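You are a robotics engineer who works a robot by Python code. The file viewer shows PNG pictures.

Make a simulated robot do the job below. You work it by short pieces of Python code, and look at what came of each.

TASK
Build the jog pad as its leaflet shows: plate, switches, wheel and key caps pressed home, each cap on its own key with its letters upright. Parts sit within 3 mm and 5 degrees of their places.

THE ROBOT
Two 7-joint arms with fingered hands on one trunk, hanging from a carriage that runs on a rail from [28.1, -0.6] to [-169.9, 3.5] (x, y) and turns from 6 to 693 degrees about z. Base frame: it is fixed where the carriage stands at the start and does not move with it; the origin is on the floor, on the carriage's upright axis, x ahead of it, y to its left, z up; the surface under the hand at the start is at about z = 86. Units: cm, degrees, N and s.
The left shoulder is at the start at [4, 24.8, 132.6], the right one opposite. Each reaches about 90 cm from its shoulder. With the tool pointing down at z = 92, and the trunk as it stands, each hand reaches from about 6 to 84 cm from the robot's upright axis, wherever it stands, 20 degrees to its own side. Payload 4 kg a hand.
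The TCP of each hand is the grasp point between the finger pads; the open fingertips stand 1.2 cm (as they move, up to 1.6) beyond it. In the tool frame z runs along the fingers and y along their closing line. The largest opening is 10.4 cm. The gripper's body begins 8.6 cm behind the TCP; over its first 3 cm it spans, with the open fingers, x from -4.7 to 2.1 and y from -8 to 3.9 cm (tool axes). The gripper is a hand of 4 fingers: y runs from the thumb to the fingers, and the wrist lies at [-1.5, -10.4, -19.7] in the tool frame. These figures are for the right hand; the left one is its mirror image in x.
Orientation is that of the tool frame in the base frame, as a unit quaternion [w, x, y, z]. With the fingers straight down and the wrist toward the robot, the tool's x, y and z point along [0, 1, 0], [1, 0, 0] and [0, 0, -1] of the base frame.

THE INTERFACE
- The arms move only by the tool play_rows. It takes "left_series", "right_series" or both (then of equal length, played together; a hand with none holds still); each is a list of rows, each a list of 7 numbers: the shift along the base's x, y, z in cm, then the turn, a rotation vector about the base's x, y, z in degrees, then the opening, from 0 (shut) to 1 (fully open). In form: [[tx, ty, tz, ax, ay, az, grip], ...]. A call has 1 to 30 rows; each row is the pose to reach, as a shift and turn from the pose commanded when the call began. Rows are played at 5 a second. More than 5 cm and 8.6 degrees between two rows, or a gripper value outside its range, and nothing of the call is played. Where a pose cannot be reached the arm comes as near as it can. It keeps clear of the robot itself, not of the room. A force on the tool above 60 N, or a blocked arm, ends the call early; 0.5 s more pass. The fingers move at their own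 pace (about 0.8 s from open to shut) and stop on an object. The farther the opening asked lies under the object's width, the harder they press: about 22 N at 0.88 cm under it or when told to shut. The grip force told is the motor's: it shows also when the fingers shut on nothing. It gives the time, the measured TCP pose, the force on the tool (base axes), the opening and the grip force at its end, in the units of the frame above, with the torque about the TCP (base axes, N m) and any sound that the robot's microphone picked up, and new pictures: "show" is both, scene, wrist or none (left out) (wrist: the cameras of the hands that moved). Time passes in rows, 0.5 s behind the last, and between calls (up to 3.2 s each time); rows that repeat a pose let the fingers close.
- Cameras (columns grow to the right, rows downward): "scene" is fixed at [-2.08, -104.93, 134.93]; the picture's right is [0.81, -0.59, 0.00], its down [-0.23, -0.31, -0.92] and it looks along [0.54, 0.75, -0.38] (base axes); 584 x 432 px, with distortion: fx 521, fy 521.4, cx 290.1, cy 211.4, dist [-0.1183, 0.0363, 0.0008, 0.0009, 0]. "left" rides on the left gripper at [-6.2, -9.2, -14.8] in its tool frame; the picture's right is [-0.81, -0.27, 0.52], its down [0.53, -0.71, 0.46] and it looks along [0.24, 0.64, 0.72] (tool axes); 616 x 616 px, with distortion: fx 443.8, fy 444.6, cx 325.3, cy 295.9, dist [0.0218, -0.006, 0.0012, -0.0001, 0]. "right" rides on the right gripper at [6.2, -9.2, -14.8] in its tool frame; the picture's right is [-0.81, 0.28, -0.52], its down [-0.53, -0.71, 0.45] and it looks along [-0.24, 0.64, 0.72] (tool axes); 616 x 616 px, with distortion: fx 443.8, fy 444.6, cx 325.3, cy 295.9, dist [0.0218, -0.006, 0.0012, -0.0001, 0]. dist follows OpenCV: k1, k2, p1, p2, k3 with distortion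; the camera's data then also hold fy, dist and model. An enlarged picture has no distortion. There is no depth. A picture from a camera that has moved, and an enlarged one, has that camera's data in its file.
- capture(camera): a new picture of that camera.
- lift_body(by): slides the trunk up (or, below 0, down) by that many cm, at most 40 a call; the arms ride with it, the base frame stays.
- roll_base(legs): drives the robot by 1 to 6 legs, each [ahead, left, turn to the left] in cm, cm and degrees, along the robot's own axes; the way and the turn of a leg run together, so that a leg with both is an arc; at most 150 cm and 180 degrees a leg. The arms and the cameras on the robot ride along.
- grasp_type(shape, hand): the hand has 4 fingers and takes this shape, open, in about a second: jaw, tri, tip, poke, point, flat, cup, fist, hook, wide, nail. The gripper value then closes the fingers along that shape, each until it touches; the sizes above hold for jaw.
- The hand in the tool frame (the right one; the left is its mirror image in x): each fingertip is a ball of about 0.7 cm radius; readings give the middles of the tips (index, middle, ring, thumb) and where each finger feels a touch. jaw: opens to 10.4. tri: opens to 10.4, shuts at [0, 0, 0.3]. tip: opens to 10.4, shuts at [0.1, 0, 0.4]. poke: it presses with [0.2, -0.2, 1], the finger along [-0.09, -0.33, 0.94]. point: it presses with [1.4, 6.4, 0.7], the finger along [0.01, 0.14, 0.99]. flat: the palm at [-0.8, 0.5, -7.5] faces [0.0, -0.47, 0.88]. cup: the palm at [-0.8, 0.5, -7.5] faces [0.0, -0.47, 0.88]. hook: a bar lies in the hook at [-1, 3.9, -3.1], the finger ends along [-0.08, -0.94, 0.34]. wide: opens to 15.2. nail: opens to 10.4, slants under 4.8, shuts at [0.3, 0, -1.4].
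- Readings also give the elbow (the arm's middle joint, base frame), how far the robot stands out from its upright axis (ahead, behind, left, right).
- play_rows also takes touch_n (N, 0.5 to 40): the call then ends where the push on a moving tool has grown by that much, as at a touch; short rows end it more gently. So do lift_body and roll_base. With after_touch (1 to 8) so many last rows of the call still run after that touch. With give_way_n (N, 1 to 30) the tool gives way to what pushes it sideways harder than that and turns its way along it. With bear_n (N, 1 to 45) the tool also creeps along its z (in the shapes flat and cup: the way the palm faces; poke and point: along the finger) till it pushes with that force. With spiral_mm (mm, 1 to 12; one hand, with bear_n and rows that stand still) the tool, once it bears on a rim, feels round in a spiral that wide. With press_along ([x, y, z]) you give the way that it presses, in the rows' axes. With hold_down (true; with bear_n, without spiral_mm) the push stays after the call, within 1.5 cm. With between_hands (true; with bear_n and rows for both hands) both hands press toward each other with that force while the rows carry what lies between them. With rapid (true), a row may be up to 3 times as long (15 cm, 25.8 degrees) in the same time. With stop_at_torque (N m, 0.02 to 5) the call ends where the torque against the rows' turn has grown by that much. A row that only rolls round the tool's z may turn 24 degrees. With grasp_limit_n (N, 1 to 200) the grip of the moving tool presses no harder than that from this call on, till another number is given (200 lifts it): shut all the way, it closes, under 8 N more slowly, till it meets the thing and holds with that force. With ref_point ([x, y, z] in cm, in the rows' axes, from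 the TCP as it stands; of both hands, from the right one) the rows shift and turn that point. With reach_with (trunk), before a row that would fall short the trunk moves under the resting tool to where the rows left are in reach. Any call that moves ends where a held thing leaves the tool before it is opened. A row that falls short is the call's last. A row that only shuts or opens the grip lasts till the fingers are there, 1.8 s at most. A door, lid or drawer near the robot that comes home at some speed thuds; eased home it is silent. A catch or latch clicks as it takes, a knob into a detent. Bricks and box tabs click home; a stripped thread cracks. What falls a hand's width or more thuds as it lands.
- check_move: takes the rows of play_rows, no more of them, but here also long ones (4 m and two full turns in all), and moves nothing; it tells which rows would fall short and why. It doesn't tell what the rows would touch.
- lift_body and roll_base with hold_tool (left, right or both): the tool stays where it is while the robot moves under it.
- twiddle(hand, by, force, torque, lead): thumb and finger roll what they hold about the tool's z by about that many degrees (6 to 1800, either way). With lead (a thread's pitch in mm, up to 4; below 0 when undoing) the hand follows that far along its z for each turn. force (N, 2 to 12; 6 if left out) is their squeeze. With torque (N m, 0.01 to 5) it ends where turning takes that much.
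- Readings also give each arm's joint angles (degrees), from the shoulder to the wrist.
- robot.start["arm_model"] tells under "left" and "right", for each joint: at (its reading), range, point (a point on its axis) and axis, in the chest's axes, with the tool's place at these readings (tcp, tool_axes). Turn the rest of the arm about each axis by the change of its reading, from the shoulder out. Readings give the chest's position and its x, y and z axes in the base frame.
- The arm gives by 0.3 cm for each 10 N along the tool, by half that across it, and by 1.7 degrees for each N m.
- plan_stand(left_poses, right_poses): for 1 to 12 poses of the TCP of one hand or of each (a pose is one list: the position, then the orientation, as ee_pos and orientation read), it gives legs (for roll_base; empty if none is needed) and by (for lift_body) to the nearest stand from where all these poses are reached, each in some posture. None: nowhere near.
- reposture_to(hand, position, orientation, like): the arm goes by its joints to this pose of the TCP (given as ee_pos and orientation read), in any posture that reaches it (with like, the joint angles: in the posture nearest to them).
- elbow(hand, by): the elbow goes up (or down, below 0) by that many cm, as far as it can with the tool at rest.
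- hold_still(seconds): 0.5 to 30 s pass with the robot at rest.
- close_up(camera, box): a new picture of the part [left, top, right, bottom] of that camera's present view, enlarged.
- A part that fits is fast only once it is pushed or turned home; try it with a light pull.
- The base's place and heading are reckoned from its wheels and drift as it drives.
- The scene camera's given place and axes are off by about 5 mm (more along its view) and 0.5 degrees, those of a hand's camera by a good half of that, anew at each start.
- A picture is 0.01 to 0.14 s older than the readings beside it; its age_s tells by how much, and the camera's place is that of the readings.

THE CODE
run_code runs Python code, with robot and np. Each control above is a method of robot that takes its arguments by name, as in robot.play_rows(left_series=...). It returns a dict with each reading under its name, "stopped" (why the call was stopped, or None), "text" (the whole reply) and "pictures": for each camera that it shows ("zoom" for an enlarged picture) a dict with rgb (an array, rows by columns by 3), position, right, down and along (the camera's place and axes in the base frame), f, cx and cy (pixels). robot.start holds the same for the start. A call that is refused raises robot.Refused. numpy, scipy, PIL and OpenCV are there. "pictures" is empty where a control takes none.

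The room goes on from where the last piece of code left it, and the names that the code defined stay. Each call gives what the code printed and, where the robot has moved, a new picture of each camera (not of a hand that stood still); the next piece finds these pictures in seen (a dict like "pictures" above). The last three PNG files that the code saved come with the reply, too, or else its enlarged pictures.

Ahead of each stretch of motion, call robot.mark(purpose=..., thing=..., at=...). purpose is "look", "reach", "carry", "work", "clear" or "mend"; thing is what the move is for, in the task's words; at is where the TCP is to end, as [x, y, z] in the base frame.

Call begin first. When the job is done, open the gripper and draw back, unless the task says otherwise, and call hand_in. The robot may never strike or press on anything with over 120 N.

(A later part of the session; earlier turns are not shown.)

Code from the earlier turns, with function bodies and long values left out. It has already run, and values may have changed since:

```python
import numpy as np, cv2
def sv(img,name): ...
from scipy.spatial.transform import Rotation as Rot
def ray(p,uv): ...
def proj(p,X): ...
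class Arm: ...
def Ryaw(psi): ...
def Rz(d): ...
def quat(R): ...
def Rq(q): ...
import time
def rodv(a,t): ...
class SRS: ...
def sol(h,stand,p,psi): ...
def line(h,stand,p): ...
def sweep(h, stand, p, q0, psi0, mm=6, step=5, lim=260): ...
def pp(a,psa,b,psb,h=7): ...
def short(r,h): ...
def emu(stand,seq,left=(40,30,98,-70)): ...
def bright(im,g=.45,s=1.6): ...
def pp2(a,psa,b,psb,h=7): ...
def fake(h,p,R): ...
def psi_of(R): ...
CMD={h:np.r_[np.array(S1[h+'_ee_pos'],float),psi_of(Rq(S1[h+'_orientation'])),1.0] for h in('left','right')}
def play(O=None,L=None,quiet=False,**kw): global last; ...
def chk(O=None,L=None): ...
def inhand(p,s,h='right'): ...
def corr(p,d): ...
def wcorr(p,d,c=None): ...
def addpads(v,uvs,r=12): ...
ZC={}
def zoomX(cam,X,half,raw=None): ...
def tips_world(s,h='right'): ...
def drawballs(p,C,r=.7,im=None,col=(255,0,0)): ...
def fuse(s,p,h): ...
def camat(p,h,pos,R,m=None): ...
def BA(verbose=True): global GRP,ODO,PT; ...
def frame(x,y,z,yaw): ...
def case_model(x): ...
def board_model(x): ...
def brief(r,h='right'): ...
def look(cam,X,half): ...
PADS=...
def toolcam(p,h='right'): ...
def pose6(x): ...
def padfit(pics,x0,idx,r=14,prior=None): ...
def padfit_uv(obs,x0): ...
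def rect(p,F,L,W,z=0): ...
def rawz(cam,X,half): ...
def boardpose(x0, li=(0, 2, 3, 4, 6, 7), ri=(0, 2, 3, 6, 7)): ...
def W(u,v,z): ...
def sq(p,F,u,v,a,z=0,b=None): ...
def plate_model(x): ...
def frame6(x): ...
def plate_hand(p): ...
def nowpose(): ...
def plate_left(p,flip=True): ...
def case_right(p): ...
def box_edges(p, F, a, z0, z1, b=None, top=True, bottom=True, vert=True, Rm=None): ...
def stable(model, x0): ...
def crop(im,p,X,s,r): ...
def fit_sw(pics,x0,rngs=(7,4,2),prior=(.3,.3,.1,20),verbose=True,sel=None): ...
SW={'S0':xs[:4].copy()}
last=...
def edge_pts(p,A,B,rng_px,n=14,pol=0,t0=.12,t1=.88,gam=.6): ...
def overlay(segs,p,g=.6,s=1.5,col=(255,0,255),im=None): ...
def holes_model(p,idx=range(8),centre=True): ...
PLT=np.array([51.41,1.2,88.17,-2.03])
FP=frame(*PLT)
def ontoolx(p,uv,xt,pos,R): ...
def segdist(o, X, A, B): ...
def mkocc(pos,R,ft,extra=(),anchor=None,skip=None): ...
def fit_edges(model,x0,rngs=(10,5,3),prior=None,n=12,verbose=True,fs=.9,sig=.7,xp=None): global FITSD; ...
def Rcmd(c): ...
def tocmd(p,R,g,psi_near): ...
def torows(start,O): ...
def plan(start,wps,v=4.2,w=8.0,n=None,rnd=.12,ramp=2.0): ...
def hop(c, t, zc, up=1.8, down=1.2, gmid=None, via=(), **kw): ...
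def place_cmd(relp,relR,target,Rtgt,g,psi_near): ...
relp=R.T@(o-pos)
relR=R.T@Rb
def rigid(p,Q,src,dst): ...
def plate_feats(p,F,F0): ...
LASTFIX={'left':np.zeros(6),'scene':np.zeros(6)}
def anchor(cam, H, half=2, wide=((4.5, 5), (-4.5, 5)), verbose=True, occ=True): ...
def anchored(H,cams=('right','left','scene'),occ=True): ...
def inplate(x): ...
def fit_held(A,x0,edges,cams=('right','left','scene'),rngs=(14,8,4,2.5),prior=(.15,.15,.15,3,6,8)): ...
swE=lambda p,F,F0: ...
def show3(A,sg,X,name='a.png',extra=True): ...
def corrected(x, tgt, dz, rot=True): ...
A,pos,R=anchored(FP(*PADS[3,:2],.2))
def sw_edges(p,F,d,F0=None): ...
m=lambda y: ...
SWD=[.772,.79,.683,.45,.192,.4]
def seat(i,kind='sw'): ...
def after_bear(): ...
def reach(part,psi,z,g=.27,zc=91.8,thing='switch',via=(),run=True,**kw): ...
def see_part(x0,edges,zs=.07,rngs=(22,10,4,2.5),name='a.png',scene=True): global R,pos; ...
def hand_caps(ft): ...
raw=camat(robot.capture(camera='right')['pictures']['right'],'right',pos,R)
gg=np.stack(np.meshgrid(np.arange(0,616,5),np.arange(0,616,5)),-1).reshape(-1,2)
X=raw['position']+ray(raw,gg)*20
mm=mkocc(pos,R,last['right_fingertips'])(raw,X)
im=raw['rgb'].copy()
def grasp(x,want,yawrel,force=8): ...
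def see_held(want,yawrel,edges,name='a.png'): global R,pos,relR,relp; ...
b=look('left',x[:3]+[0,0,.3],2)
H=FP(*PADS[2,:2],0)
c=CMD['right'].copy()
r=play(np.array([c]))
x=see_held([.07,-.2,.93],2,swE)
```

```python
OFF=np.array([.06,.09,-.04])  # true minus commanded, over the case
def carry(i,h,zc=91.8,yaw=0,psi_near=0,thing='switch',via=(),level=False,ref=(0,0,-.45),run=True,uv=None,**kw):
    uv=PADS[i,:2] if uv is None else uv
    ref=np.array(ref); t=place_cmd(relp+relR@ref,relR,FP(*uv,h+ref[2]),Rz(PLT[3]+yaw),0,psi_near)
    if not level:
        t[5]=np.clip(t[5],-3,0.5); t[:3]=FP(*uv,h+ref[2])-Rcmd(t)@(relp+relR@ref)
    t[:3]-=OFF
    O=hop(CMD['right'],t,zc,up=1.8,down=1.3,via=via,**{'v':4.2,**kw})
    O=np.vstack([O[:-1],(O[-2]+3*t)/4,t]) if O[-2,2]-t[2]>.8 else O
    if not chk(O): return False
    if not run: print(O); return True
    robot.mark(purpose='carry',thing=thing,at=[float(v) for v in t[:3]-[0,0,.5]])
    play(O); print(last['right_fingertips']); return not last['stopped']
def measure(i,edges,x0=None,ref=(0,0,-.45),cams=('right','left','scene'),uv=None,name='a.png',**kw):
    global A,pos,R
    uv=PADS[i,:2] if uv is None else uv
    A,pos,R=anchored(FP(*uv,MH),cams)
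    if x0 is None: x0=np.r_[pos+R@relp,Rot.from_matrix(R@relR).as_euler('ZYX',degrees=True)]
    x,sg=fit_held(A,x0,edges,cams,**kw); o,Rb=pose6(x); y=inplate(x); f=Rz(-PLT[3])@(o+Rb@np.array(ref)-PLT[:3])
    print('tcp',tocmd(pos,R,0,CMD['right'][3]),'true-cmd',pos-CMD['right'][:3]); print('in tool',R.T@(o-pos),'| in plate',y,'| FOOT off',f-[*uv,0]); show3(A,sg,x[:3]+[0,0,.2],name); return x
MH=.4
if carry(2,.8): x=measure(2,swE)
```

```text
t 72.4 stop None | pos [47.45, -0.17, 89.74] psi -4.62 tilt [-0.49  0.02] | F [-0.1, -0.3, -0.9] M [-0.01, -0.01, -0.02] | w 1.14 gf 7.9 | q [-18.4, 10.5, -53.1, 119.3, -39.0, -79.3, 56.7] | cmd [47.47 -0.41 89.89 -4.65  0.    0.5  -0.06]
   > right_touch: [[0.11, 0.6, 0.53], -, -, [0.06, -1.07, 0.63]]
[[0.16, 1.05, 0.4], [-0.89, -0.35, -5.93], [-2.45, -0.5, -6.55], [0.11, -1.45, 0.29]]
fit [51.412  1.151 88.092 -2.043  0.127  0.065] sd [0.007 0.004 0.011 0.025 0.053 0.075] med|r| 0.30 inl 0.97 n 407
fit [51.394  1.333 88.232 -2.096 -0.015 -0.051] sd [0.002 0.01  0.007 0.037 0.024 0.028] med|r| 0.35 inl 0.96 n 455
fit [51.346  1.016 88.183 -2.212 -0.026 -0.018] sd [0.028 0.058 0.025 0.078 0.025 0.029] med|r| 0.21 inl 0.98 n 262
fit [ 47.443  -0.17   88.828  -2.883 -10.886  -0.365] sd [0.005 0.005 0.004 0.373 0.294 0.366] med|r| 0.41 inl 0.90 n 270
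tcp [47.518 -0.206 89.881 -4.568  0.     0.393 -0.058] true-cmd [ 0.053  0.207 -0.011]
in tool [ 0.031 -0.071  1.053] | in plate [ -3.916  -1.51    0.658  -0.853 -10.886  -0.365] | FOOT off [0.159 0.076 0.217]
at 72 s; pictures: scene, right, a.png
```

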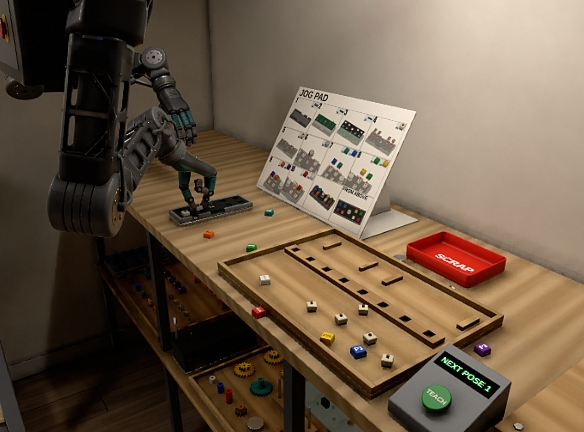

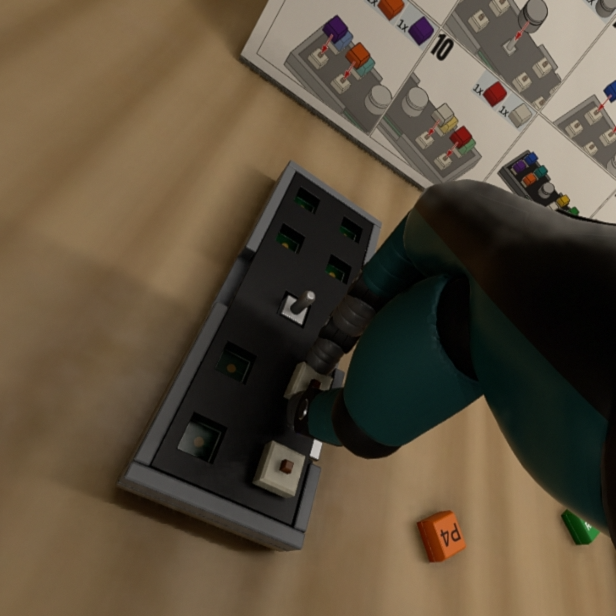

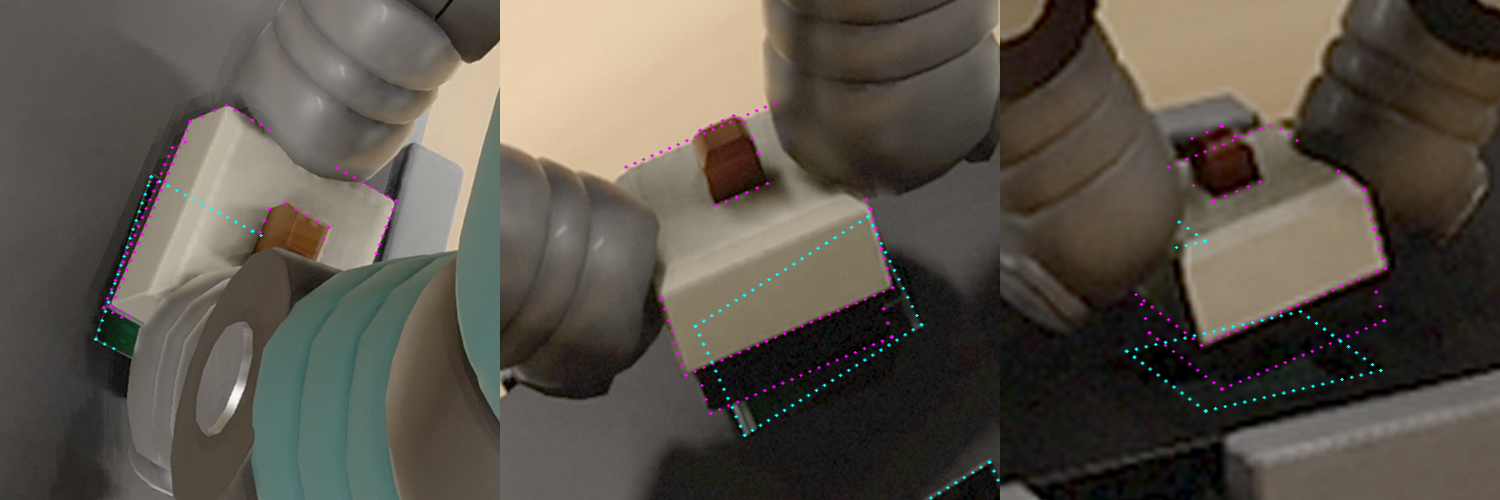

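```python
def insert(x,i,depth,ref=(0,0,-.45),touch=5,rot=None,uv=None,yaw=0,first=.1,step=.17):
    uv=PADS[i,:2] if uv is None else uv
    c=CMD['right'].copy(); o,Rb=pose6(x); f=o+Rb@np.array(ref); y=inplate(x)
    Q=Rz(PLT[3]+yaw)@Rb.T if rot is None else Rot.from_rotvec(np.radians(rot)).as_matrix()@Rz((yaw-y[3]+180)%360-180)
    tg=FP(*uv,0); tg[2]=f[2]; pn=tg+Q@(pos-f); t=tocmd(c[:3]+pn-pos,Q@Rcmd(c),c[4],c[3]); print('shift',(t-c))
    h=f[2]-PLT[2]; ds=[first]+list(np.arange(first+step,h+depth,step))+[h+depth]
    play(np.array([t-[0,0,d,0,0,0,0] for d in ds]),touch_n=touch); print(last['right_fingertips'])
    if last['stopped']:
        p_,_=nowpose(); CMD['right'][2]=p_[2]+.08
insert(x,2,.36,rot=[0,2,0],first=.0)
x=measure(2,swE,x0=np.r_[FP(*PADS[2,:2],.15),PLT[3],-6,0])
```

```text
shift [-0.109 -0.071 -0.001  0.849  0.     1.996 -0.133]
t 73.9 stop None | pos [47.42, -0.41, 89.38] psi -4.05 tilt [-2.42  0.25] | F [-0.7, 0.1, 3.0] M [0.03, 0.03, 0.01] | w 1.17 gf 8.1 | q [-15.3, 12.6, -54.5, 119.2, -34.7, -81.5, 57.9] | cmd [47.36 -0.48 89.31 -3.8   0.    2.5  -0.19]
   > right_touch: [[0.08, 0.55, 0.5], -, -, [0.19, -0.98, 0.54]]
[[0.16, 1.05, 0.4], [-0.84, -0.14, -5.92], [-2.55, -0.45, -6.59], [0.11, -1.45, 0.29]]
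fit [51.42   1.128 88.18  -2.071  0.155  0.067] sd [0.006 0.004 0.011 0.025 0.053 0.076] med|r| 0.30 inl 0.97 n 413
fit [51.427  1.329 88.241 -2.119 -0.01  -0.059] sd [0.002 0.01  0.007 0.037 0.024 0.028] med|r| 0.37 inl 0.95 n 461
fit [51.33   0.978 88.198 -2.253 -0.031 -0.027] sd [0.028 0.058 0.025 0.078 0.025 0.029] med|r| 0.18 inl 0.97 n 267
fit [ 47.343  -0.292  88.382  -2.661 -11.014   1.515] sd [0.005 0.005 0.005 0.388 0.358 0.428] med|r| 0.46 inl 0.80 n 260
tcp [47.437 -0.373 89.39  -4.019  0.     2.265 -0.033] true-cmd [0.08  0.111 0.076]
in tool [ 0.075 -0.059  1.012] | in plate [ -4.011  -1.635   0.212  -0.631 -11.014   1.515] | FOOT off [ 0.065 -0.034 -0.23 ]
at 74 s; pictures: scene, right, a.png
```

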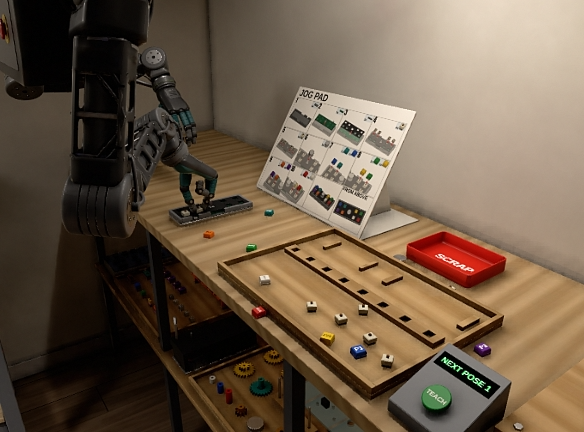

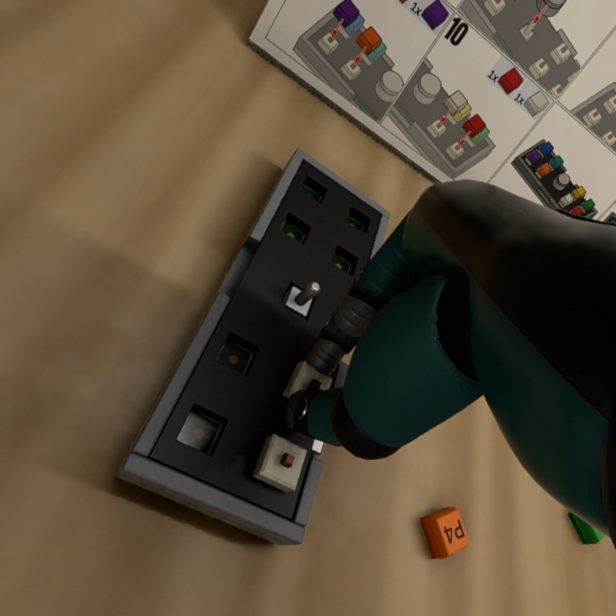

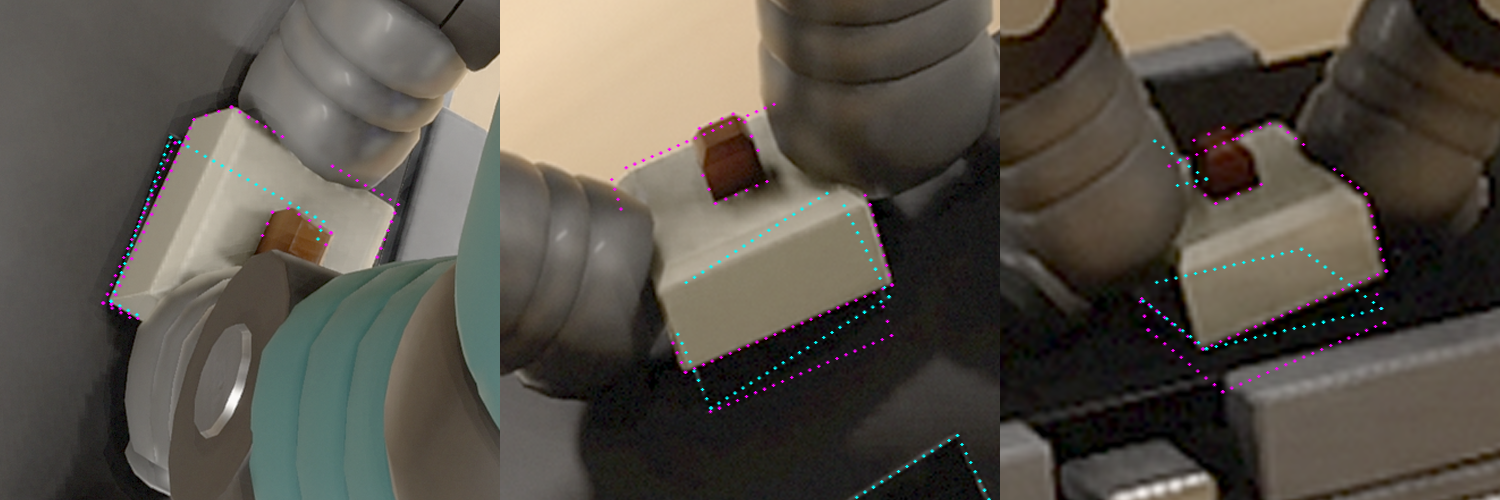

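```python
def release(i,g=.18,d=(0,0)):
    c=CMD['right'].copy(); rows=[]
    if np.hypot(*d)>0: c[:2]+=d; rows.append(c.copy())
    c[4]=g; rows.append(c); play(np.array(rows)); print(last['right_fingertips'])
    return measure(i,swE,x0=np.r_[FP(*PADS[i,:2],.05),PLT[3],0,0])
x=release(2)
```

```text
t 75.2 stop None | pos [47.7, -0.53, 89.26] psi -4.05 tilt [-2.34  0.16] | F [-0.1, 0.8, 0.7] M [-0.04, 0.01, 0.0] | w 1.88 gf 0.0 | q [-15.2, 12.6, -54.4, 119.1, -34.7, -81.4, 58.0] | cmd [47.36 -0.48 89.31 -3.8   0.18  2.5  -0.19]
   > right_touch: [[0.28, 1.51, 1.2], -, -, -]
[[0.08, 1.34, 0.32], [-0.84, -0.14, -5.92], [-2.55, -0.45, -6.59], [0.12, -1.6, 0.29]]
fit [51.439  1.135 88.167 -2.067  0.139  0.056] sd [0.006 0.004 0.011 0.024 0.052 0.075] med|r| 0.30 inl 0.97 n 413
fit [51.405  1.342 88.231 -2.122  0.001 -0.066] sd [0.002 0.01  0.007 0.037 0.025 0.028] med|r| 0.36 inl 0.94 n 460
fit [51.318  0.956 88.208 -2.272 -0.031 -0.036] sd [0.028 0.057 0.025 0.078 0.025 0.029] med|r| 0.17 inl 0.99 n 262
fit [47.35  -0.274 88.191 -1.271 -0.288 -0.937] sd [0.005 0.005 0.004 0.353 0.319 0.321] med|r| 0.32 inl 0.84 n 287
tcp [47.501 -0.432 89.314 -4.033  0.     2.165 -0.043] true-cmd [ 0.145  0.051 -0.   ]
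in tool [ 0.148 -0.12   1.129] | in plate [-4.005 -1.617  0.021  0.759 -0.288 -0.937] | FOOT off [-0.013 -0.035 -0.429]
at 75 s; pictures: scene, right, a.png
```

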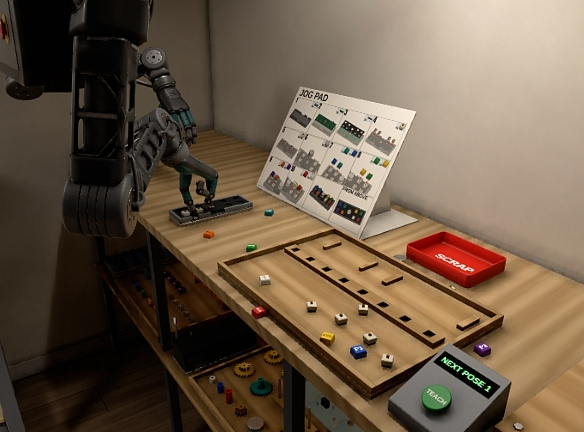

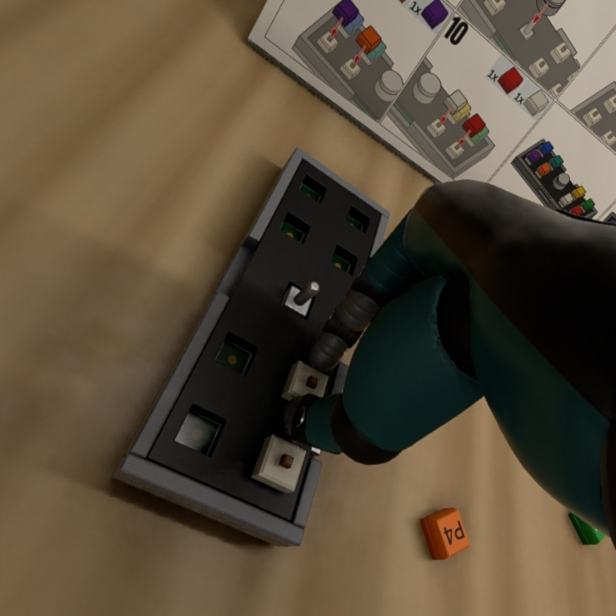

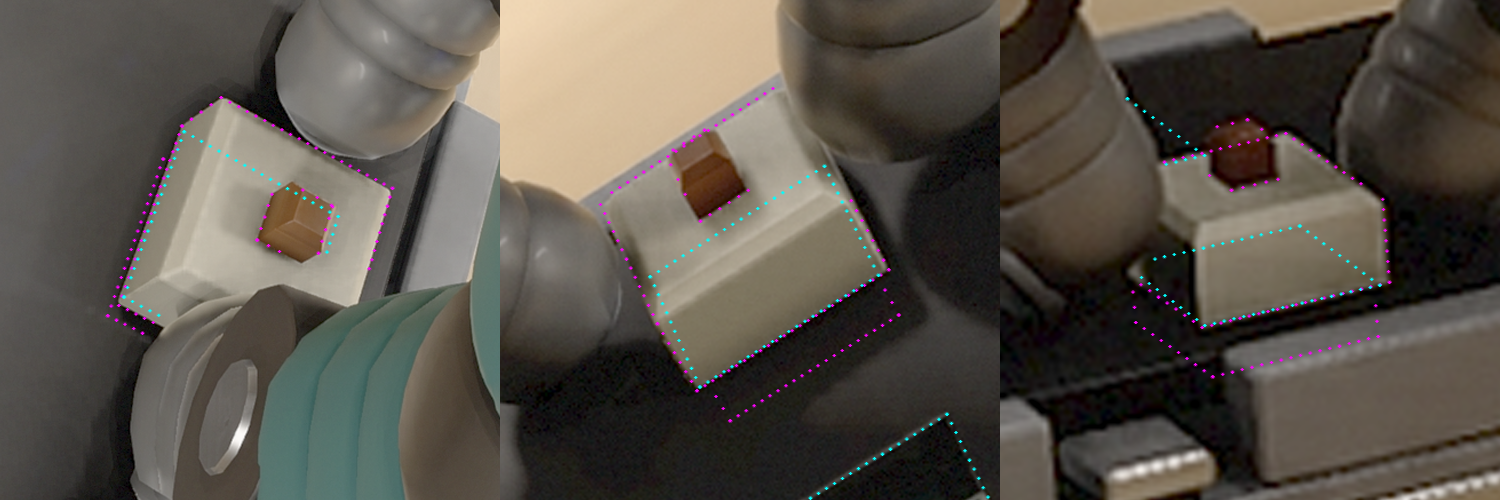

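```python
def press(i,zp=89.1,ztop=90.75,g0=None,thing='switch',uv=None,dy=.28,mid=None):
    uv=PADS[i,:2] if uv is None else uv
    c=CMD['right'].copy(); off=pos-c[:3]; H=FP(*uv,0); t=c.copy(); t[5:]=c[5:]*.5
    t[:2]=(H+Ryaw(c[3])@[0,dy,0]-off)[:2]; t[4]=0
    def at(z,s=1,g=0): q=c+(t-c)*s; q[2]=z-off[2]*.5; q[4]=g; return q
    robot.mark(purpose='work',thing=thing,at=[float(H[0]),float(H[1]),zp+.75])
    O=[at((c[2]+ztop)/2+.2,.0,c[4]),at(ztop,.7,0),at(ztop+.03),at(ztop-.35),at(zp+.65),at(zp+.2),at(zp)]
    play(np.array(O),grasp_limit_n=12); print(last['right_fingertips']); return 'snap' in last['text'] or 'click' in last['text']
ok=press(2); print(ok)
if ok: seat(2)
```

```text
t 77.0 stop None | pos [47.7, -0.18, 89.87] psi -3.97 tilt [-1.36  0.45] | F [-3.1, -1.0, 18.5] M [-0.03, 0.07, -0.04] | w 0.0 gf 5.3 | q [-14.8, 12.7, -55.1, 119.3, -35.3, -81.4, 58.7] | cmd [47.5  -0.32 89.1  -3.8   0.    1.25 -0.09]
   > right_touch: [[0.03, 0.29, 0.94], -, -, [-0.08, -0.61, 0.69]]
   > heard: snap
[[0.14, 0.35, 0.44], [-0.81, -0.45, -5.1], [-2.52, -0.71, -5.78], [-0.1, -0.95, 0.31]]
True
at 77 s; pictures: scene, right
```

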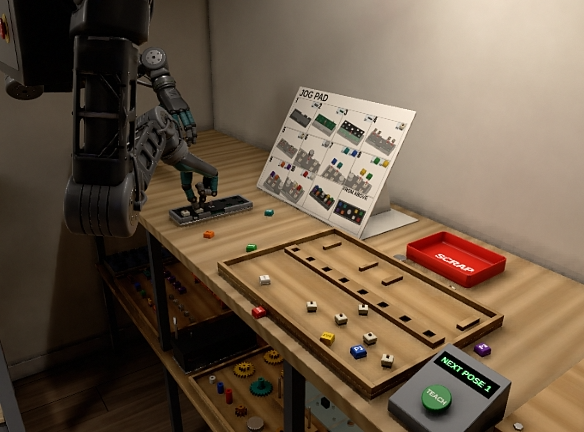

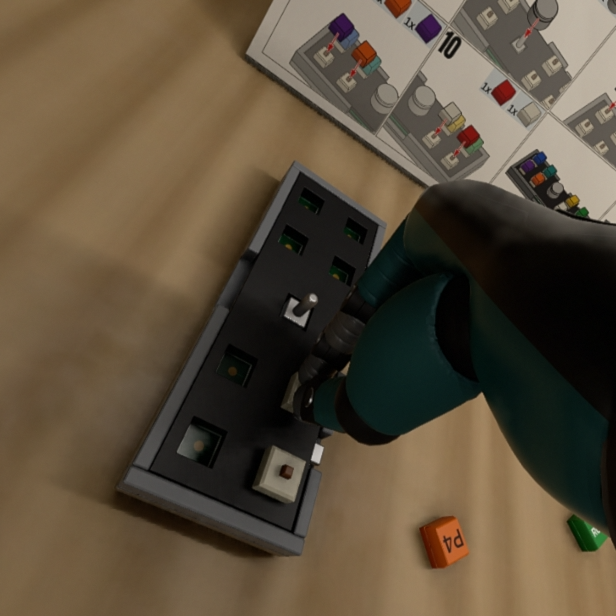

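```python
import re
FIX0={'left':np.array([.01,.08,.02,-.1,-.01,-.03]),'scene':np.array([-.04,-.16,0,-.1,-.015,-.01])}
def anchor(cam,H,half=2,wide=((4.5,5),(-4.5,5)),verbose=False,occ=True):
    pics=[look(cam,H,half)]+[look(cam,FP(u,0,.3),h) for u,h in wide] if cam!='scene' else [look(cam,FP(0,0,.5),8)]
    pos,R=nowpose(); ft=last['right_fingertips']
    xp=np.r_[PLT,0,0]+(FIX0[cam] if cam!='right' else 0); x0=np.r_[PLT,0,0]+(LASTFIX[cam] if cam!='right' else 0)
    pr=np.array([.15,.15,.12,.2,.1,.1]) if cam=='right' else np.array([.12,.12,.05,.15,.04,.04])
    ex=[(np.array(H)+[0,0,0.],np.array(H)+[0,0,.7],1.2)] if occ else []
    for p in pics: p['occ']=mkocc(pos,R,ft,ex)
    F0=frame6(x0)
    def m(x):
        F=frame6(x); return sum([plate_feats(p,F,F0) for p in pics[1:] or pics],[])
    x=fit_edges(m,x0,rngs=(12,7,4) if cam!='scene' else (3,),prior=pr,n=8,verbose=False,xp=xp)
    def m2(x):
        F=frame6(x); return sum([plate_feats(p,F,F0) for p in pics],[])
    x=fit_edges(m2,x,rngs=(3,2),prior=pr,n=8,verbose=True,xp=xp)
    if cam!='right': LASTFIX[cam]=x-np.r_[PLT,0,0]
    o,Rb=pose6(x); Q=Rz(PLT[3])@Rb.T
    out=[rigid(p,Q,o,PLT[:3]) for p in pics]
    return out,(Q@(pos-o)+PLT[:3],Q@R),m2(x),pics
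SW['S2'],_=fit_sw([ZC['S2_r6']],SW['S2'],rngs=(20,10,4,2),prior=(.2,.2,.05,4))
s=SW['S2']; GZ=.8
if reach(s,s[3]+90,87.5+GZ+.08,via=[(48,-25,91.8,25,.27,0,0)]): x=see_part(s,swE)
```

```text
fit [ 43.971 -47.771  87.519 -32.566] sd [0.016 0.008 0.026 0.253] med|r| 0.34 inl 0.94 n 83
t 81.4 stop None | pos [44.23, -47.68, 88.26] psi 57.12 tilt [0.03 0.11] | F [1.0, 0.7, -0.3] M [0.04, 0.04, -0.02] | w 2.94 gf 0.2 | q [38.7, 98.3, -99.8, 104.1, -15.4, 25.4, 55.2] | cmd [ 44.07 -47.71  88.38  57.43   0.27   0.     0.  ]
[[0.03, 2.11, 0.41], [-0.79, -0.39, -4.67], [-2.44, -0.7, -5.5], [0.05, -2.19, 0.34]]
fit [ 44.    -47.801  87.531 -32.876] sd [0.016 0.008 0.024 0.256] med|r| 0.37 inl 0.94 n 134
in tool [ 0.144 -0.191  0.854] yaw rel -89.99104094248631 tcp [ 44.225 -47.721  88.385] cmd [ 44.067 -47.713  88.38   57.434]
at 81 s; pictures: scene, right, a.png
```

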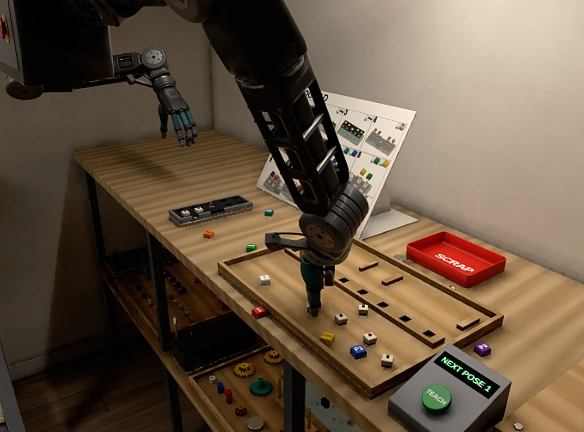

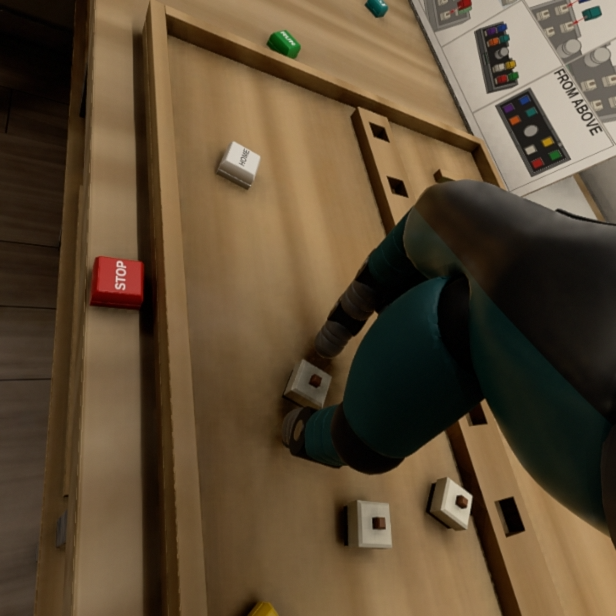

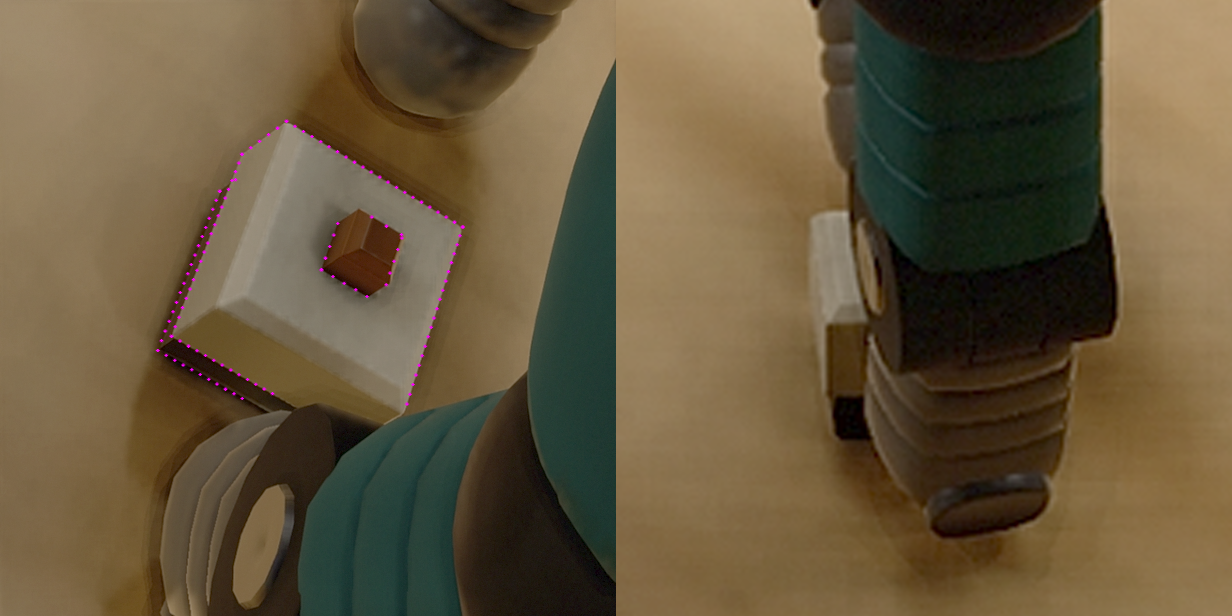

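```python
ZC['S3_r7']=look('right',SW['S3'][:3],1.8); ZC['S4_r7']=look('right',SW['S4'][:3],1.8); ZC['STOP_r7']=look('right',[37,-42.5,86.8],2)
grasp(x,[.06,-.12,.8],0)
x=see_held([.06,-.12,.8],0,swE,name='b.png')
if relp[2]<.87 and abs(x[4])<6 and carry(1,.72): x=measure(1,swE)
```

```text
correction [-0.109 -0.014 -0.054  0.009]
t 83.3 stop None | pos [44.07, -47.72, 88.31] psi 57.01 tilt [0.03 0.11] | F [-0.4, -0.4, 1.3] M [0.02, -0.02, 0.02] | w 1.13 gf 8.3 | q [38.8, 98.4, -100.1, 104.1, -15.0, 25.3, 54.7] | cmd [ 43.96 -47.73  88.33  57.44   0.     0.     0.  ]
   > right_touch: [[0.14, 0.86, 0.4], -, -, [-0.04, -0.72, 0.31]]
[[0.05, 1.41, 0.39], [-0.81, -0.41, -5.25], [-2.47, -0.7, -6.1], [0.0, -1.2, 0.31]]
fit [ 43.916 -47.871  87.536  58.638   3.244  -0.205] sd [0.029 0.017 0.045 0.395 0.358 0.333] med|r| 0.41 inl 0.78 n 65
held in tool [ 0.1   -0.164  0.787] yaw rel 1.5728344478175131 tilt [ 3.244 -0.205]
t 87.0 stop None | pos [55.46, -0.62, 89.71] psi -3.66 tilt [2.85 0.31] | F [-0.3, 0.4, -0.8] M [-0.01, -0.01, 0.01] | w 1.16 gf 8.5 | q [8.6, 20.3, -65.5, 113.2, -21.2, -84.5, 71.3] | cmd [55.4  -0.73 89.72 -3.62  0.   -3.    0.35]
   > right_touch: [[0.02, 0.86, 0.45], -, -, [0.04, -0.57, 0.35]]
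[[0.0, 1.33, 0.35], [-0.73, -0.32, -5.93], [-2.52, -0.43, -6.56], [0.0, -1.2, 0.31]]
fit [51.401  1.09  88.125 -2.062  0.07   0.033] sd [0.006 0.005 0.016 0.044 0.082 0.091] med|r| 0.35 inl 0.97 n 297
fit [51.409  1.294 88.228 -2.165  0.035 -0.05 ] sd [0.002 0.011 0.008 0.043 0.03  0.036] med|r| 0.43 inl 0.96 n 459
fit [51.367  1.003 88.166 -2.042 -0.033 -0.012] sd [0.039 0.075 0.032 0.122 0.036 0.04 ] med|r| 0.49 inl 0.72 n 90
fit [55.38  -0.471 88.953 -3.122  0.7    0.029] sd [0.006 0.004 0.006 0.386 0.33  0.289] med|r| 0.83 inl 0.73 n 211
tcp [55.478 -0.562 89.766 -3.612  0.    -2.862  0.458] true-cmd [0.08  0.171 0.042]
in tool [ 0.078 -0.144  0.808] | in plate [ 4.027 -1.53   0.783 -1.092  0.7    0.029] | FOOT off [0.032 0.061 0.333]
at 87 s; pictures: scene, right, b.png, a.png
```

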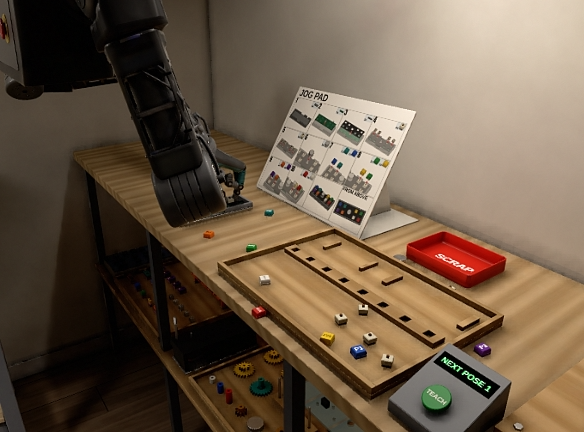

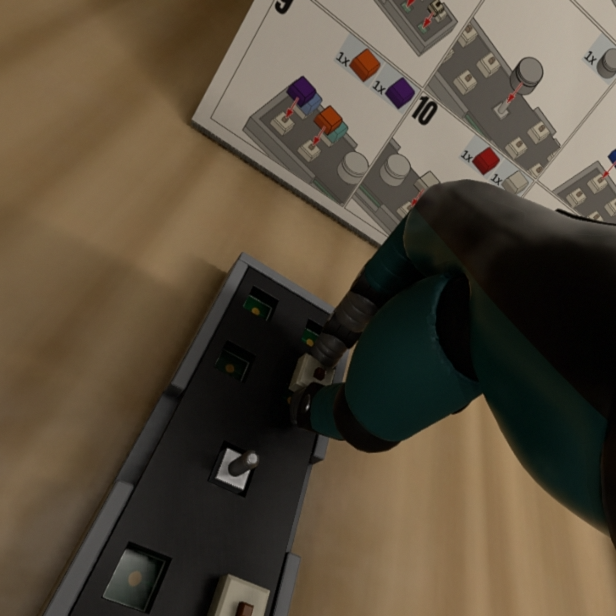

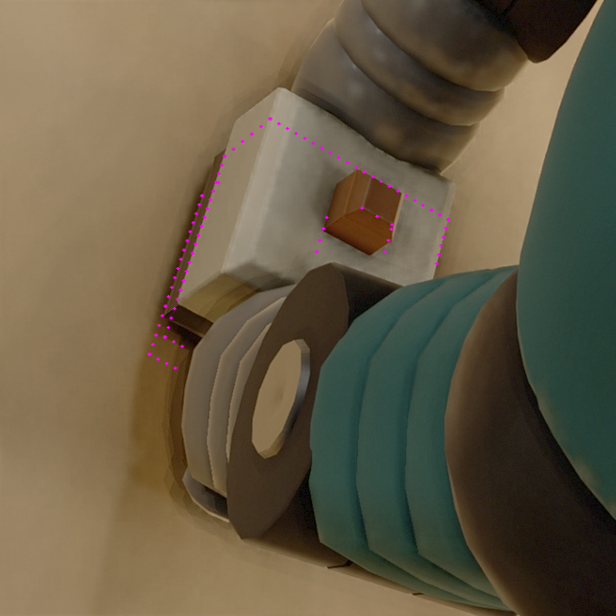

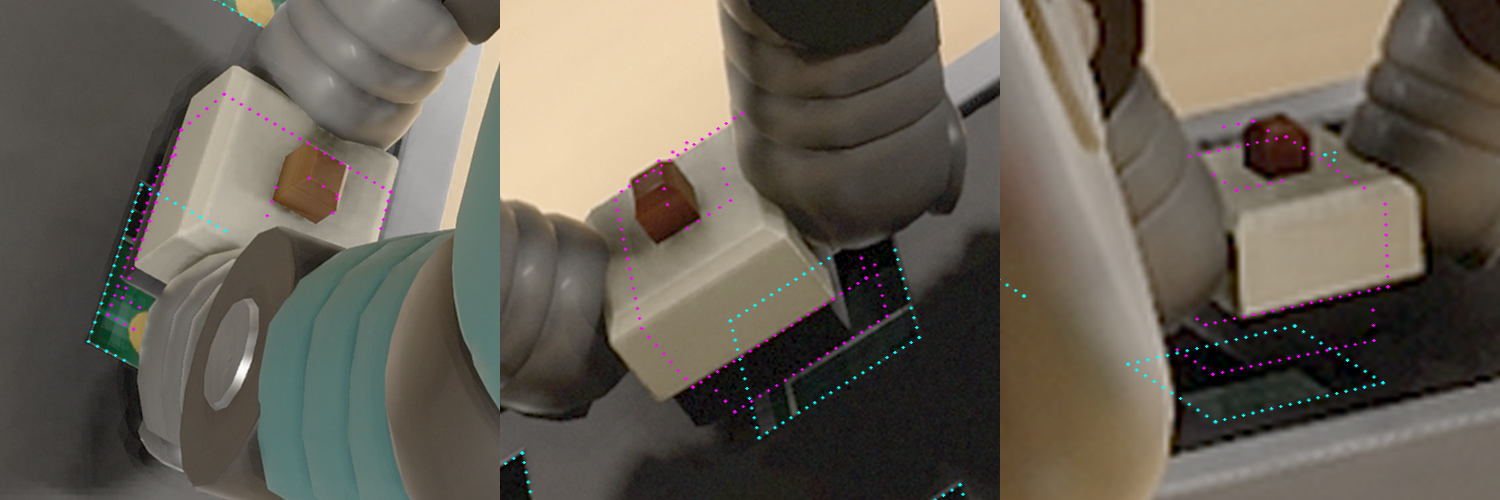

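```python
def score(segs):
    n=0
    for sg in segs:
        P=edge_pts(sg[0],np.array(sg[1]),np.array(sg[2]),4,10)
        if not P: continue
        a,b=proj(sg[0],[sg[1],sg[2]]); d=(b-a)/np.linalg.norm(b-a); q=np.array([k[1] for k in P])-a; r=q[:,1]*d[0]-q[:,0]*d[1]
        n+=np.exp(-.5*(r/1.2)**2).sum()*min(1,np.linalg.norm(b-a)/60)
    return n
def multi(model_of,starts,prior,stages=((16,8),(4,2.5)),n=10):
    best=None
    for x0 in starts:
        x=np.array(x0,float)
        for rr in stages:
            m=model_of(x); x=fit_edges(m,x,rngs=rr,n=n,prior=np.array(prior),xp=x0,verbose=False)
        sc=score(m(x))
        if best is None or sc>best[0]: best=(sc,x,m)
    sc,x,m=best; m=model_of(x); x=fit_edges(m,x,rngs=(2.5,),n=12,prior=np.array(prior)*1.5,xp=x); print('score %.0f'%sc); return x,m(x)
def ymid(): ft=last['right_fingertips']; return (ft[0][1]+ft[3][1])/2+.09
def fit_held(A,x0,edges,cams=('right','left','scene'),prior=(.15,.15,.15,3,6,6),spread=.13):
    pics=[A[c][0][0] for c in cams]; R_=A['right'][1][1]
    def model_of(x):
        F0=frame6(x); return lambda y:sum([edges(p,frame6(y),F0) for p in pics],[])
    return multi(model_of,[np.array(x0,float)+np.r_[R_[:,1]*d,0,0,0] for d in((0,-spread,spread) if spread else (0,))],prior)
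def see_held(want,yawrel,edges,name='a.png'):
    global pos,R,relp,relR
    pos,R=nowpose(); want=np.array(want,float); want[1]=ymid(); X=pos+R@want; a=look('right',X+[0,0,.3],2); a['occ']=mkocc(pos,R,last['right_fingertips'])
    def model_of(x):
        F0=frame6(x); return lambda y:edges(a,frame6(y),F0)
    x,sg=multi(model_of,[np.r_[X+R[:,1]*d,psi_of(R)+yawrel,0,0] for d in(0,-.13,.13)],(.2,.2,.06,3,3,3))
    o,Rb=pose6(x); relp=R.T@(o-pos); relR=R.T@Rb; print('held in tool',relp,'yaw rel',(x[3]-psi_of(R)+180)%360-180,'tilt',x[4:]); sv(overlay(sg,a,.6,1),name); return x
relp[1]=ymid(); t0=time.time()
x=measure(1,swE); print(time.time()-t0)
```

```text
fit [51.401  1.09  88.123 -2.061  0.065  0.033] sd [0.006 0.005 0.016 0.044 0.082 0.091] med|r| 0.34 inl 0.96 n 297
fit [51.409  1.294 88.228 -2.167  0.037 -0.051] sd [0.002 0.011 0.008 0.043 0.03  0.036] med|r| 0.42 inl 0.96 n 460
fit [51.397  1.021 88.155 -2.007 -0.025 -0.013] sd [0.039 0.075 0.032 0.121 0.036 0.04 ] med|r| 0.60 inl 0.76 n 94
fit [55.671 -0.48  88.964 -2.27  -1.232  0.079] sd [0.004 0.003 0.005 0.295 0.255 0.222] med|r| 0.26 inl 0.93 n 349
score 131
tcp [55.478 -0.562 89.767 -3.614  0.    -2.857  0.457] true-cmd [0.079 0.171 0.044]
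in tool [0.088 0.147 0.812] | in plate [ 4.318 -1.528  0.794 -0.24  -1.232  0.079] | FOOT off [0.338 0.063 0.344]
19.018497943878174
at 87 s; pictures: a.png
```

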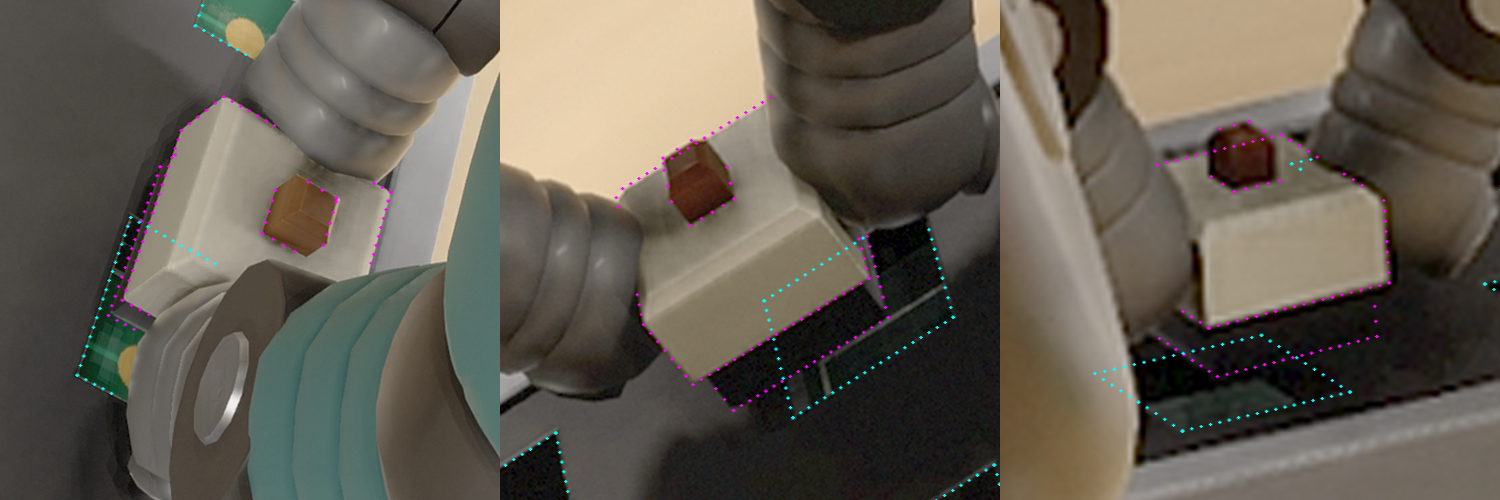

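```python
insert(x,1,.22,first=.03,step=.15,touch=4)
o,Rb=pose6(x); relp=R.T@(o-pos); relR=R.T@Rb
x=measure(1,swE,spread=0)
```

```text
shift [-0.312 -0.051  0.004  0.244  0.     1.23  -0.108]
t 88.6 stop stopped in row 5 (right hand): the force on the tool changed by as much as was asked; the commanded pose now lies on the row's line, as far along as the tool got | pos [55.27, -0.72, 89.28] psi -3.82 tilt [1.72 0.51] | F [0.2, 0.2, 0.6] M [0.0, -0.01, 0.03] | w 1.16 gf 7.8 | q [8.3, 20.3, -65.1, 113.0, -20.2, -84.2, 71.1] | cmd [55.09 -0.78 89.16 -3.37  0.   -1.77  0.24]
   > right_touch: [[-0.06, 0.89, 0.41], -, -, [0.03, -0.65, 0.27]]
   > stopped in row 5 (right hand): the force on the tool changed by as much as was asked; the commanded pose now lies on the row's line, as far along as the tool got
[[0.0, 1.33, 0.35], [-0.73, -0.32, -5.93], [-2.52, -0.43, -6.56], [0.0, -1.2, 0.31]]
fit [51.454  1.145 88.106 -2.143  0.074  0.041] sd [0.006 0.005 0.015 0.043 0.08  0.09 ] med|r| 0.35 inl 0.97 n 309
fit [51.403  1.334 88.225 -2.168  0.033 -0.043] sd [0.002 0.011 0.008 0.043 0.03  0.036] med|r| 0.42 inl 0.97 n 461
fit [51.34   1.01  88.183 -2.2   -0.027 -0.01 ] sd [0.037 0.075 0.032 0.123 0.036 0.04 ] med|r| 0.48 inl 0.78 n 88
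fit [55.379 -0.556 88.555 -1.759 -0.302  0.147] sd [0.004 0.003 0.005 0.307 0.274 0.227] med|r| 0.37 inl 0.90 n 343
score 125
tcp [55.19  -0.629 89.365 -3.621  0.    -1.687  0.608] true-cmd [ 0.103  0.155 -0.01 ]
in tool [0.077 0.16  0.817] | in plate [ 4.029 -1.614  0.385  0.271 -0.302  0.147] | FOOT off [ 0.041 -0.023 -0.065]
at 89 s; pictures: scene, right, a.png
```

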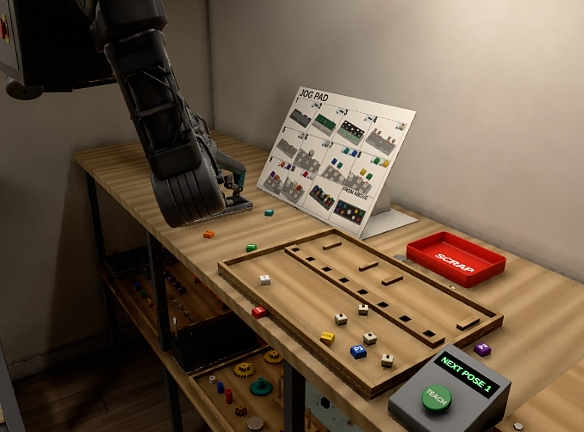

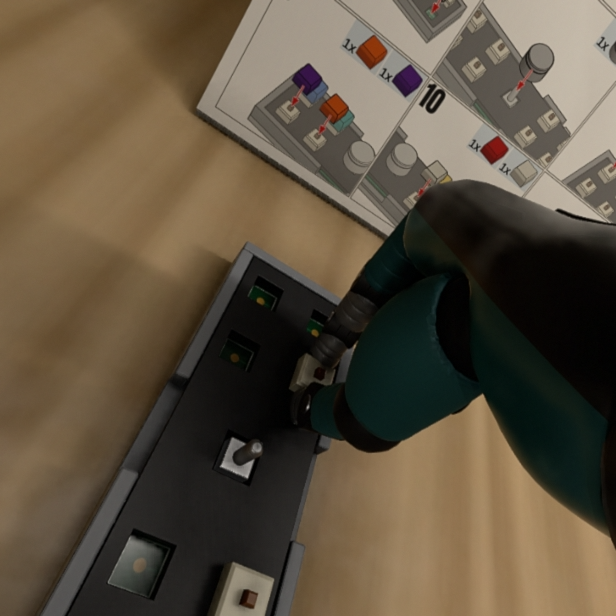

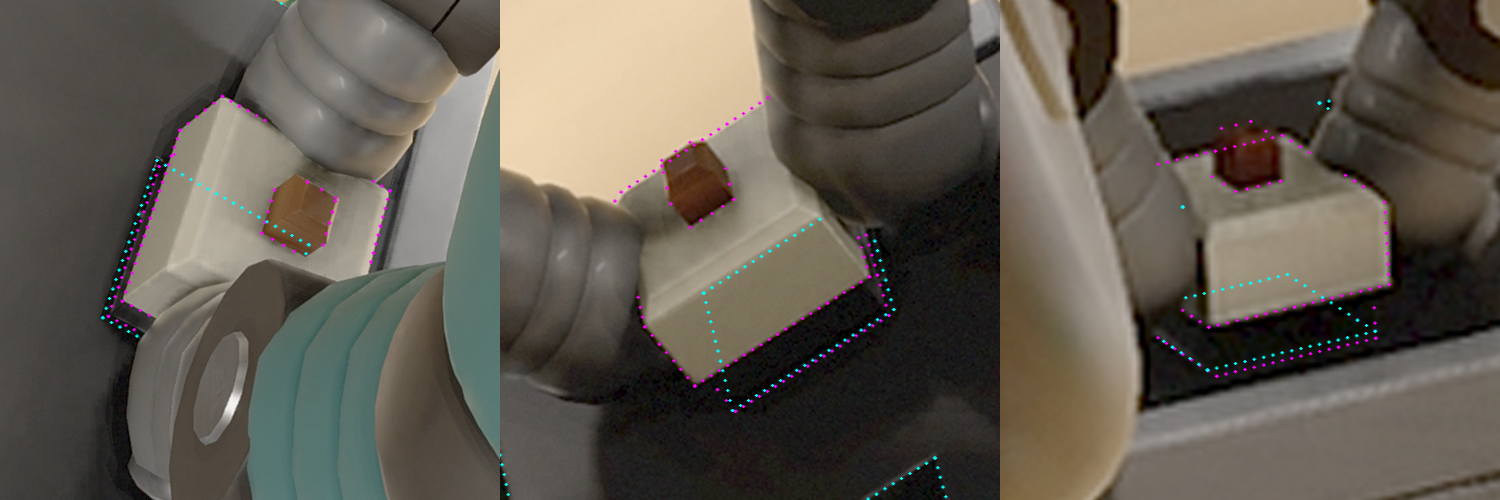

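```python
swS=lambda p,F,F0:sw_edges(p,F,[SWD[0],SWD[1],SWD[2],0,SWD[4],SWD[5]],F0)
def release(i,g=.185,d=(0,0)):
    c=CMD['right'].copy(); rows=[]
    if np.hypot(*d)>0: c[:2]+=d; rows.append(c.copy())
    c[4]=g; rows.append(c); play(np.array(rows)); print(last['right_fingertips'])
    return measure(i,swS,x0=np.r_[FP(*PADS[i,:2],.03),PLT[3],0,0],spread=0)
def finish(i,d=(0,0)):
    x=release(i,d=d); y=inplate(x)
    if y[2]<.1 and np.abs(y[4:]).max()<3 and np.abs(y[:2]-PADS[i,:2]).max()<.08:
        ok=press(i); print('snap',ok)
        if ok: seat(i)
        return ok
    print('NOT SEATED'); return False
finish(1,d=(-.025,.015))
```

```text
t 90.0 stop None | pos [55.28, -0.73, 89.29] psi -3.82 tilt [1.72 0.51] | F [0.2, 0.3, 0.3] M [0.02, 0.0, -0.03] | w 1.78 gf 0.0 | q [8.3, 20.3, -65.1, 113.0, -20.2, -84.2, 71.1] | cmd [55.06 -0.77 89.38 -3.37  0.18 -1.77  0.24]
[[-0.03, 1.74, 0.36], [-0.73, -0.32, -5.93], [-2.52, -0.43, -6.56], [-0.03, -1.66, 0.3]]
fit [51.458  1.145 88.109 -2.145  0.073  0.036] sd [0.006 0.005 0.015 0.043 0.081 0.091] med|r| 0.38 inl 0.95 n 306
fit [51.401  1.329 88.223 -2.148  0.023 -0.046] sd [0.002 0.011 0.008 0.043 0.03  0.036] med|r| 0.42 inl 0.96 n 460
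fit [51.358  1.035 88.182 -2.244 -0.014 -0.008] sd [0.037 0.076 0.032 0.124 0.037 0.04 ] med|r| 0.60 inl 0.83 n 84
fit [55.337 -0.522 88.187 -1.769  0.092  0.258] sd [0.004 0.004 0.005 0.294 0.293 0.295] med|r| 0.25 inl 0.97 n 323
score 134
tcp [55.198 -0.641 89.369 -3.622  0.    -1.692  0.609] true-cmd [ 0.136  0.128 -0.007]
in tool [0.115 0.097 1.187] | in plate [ 3.986 -1.582  0.017  0.261  0.092  0.258] | FOOT off [-0.005  0.01  -0.433]
t 91.8 stop None | pos [55.6, -0.39, 89.83] psi -3.73 tilt [0.99 0.45] | F [-3.8, -1.7, 17.3] M [-0.07, 0.13, -0.04] | w 0.0 gf 4.8 | q [8.7, 19.4, -64.1, 112.9, -19.0, -85.0, 69.7] | cmd [55.48 -0.68 89.1  -3.37  0.   -0.88  0.12]
   > right_touch: [[-0.04, 0.1, 0.79], -, -, [-0.33, -0.77, 0.78]]
   > heard: snap
[[0.19, 0.29, 0.38], [-0.89, -0.3, -5.11], [-2.49, -0.68, -5.81], [-0.15, -0.85, 0.29]]
snap True
at 92 s; pictures: scene, right, a.png
```

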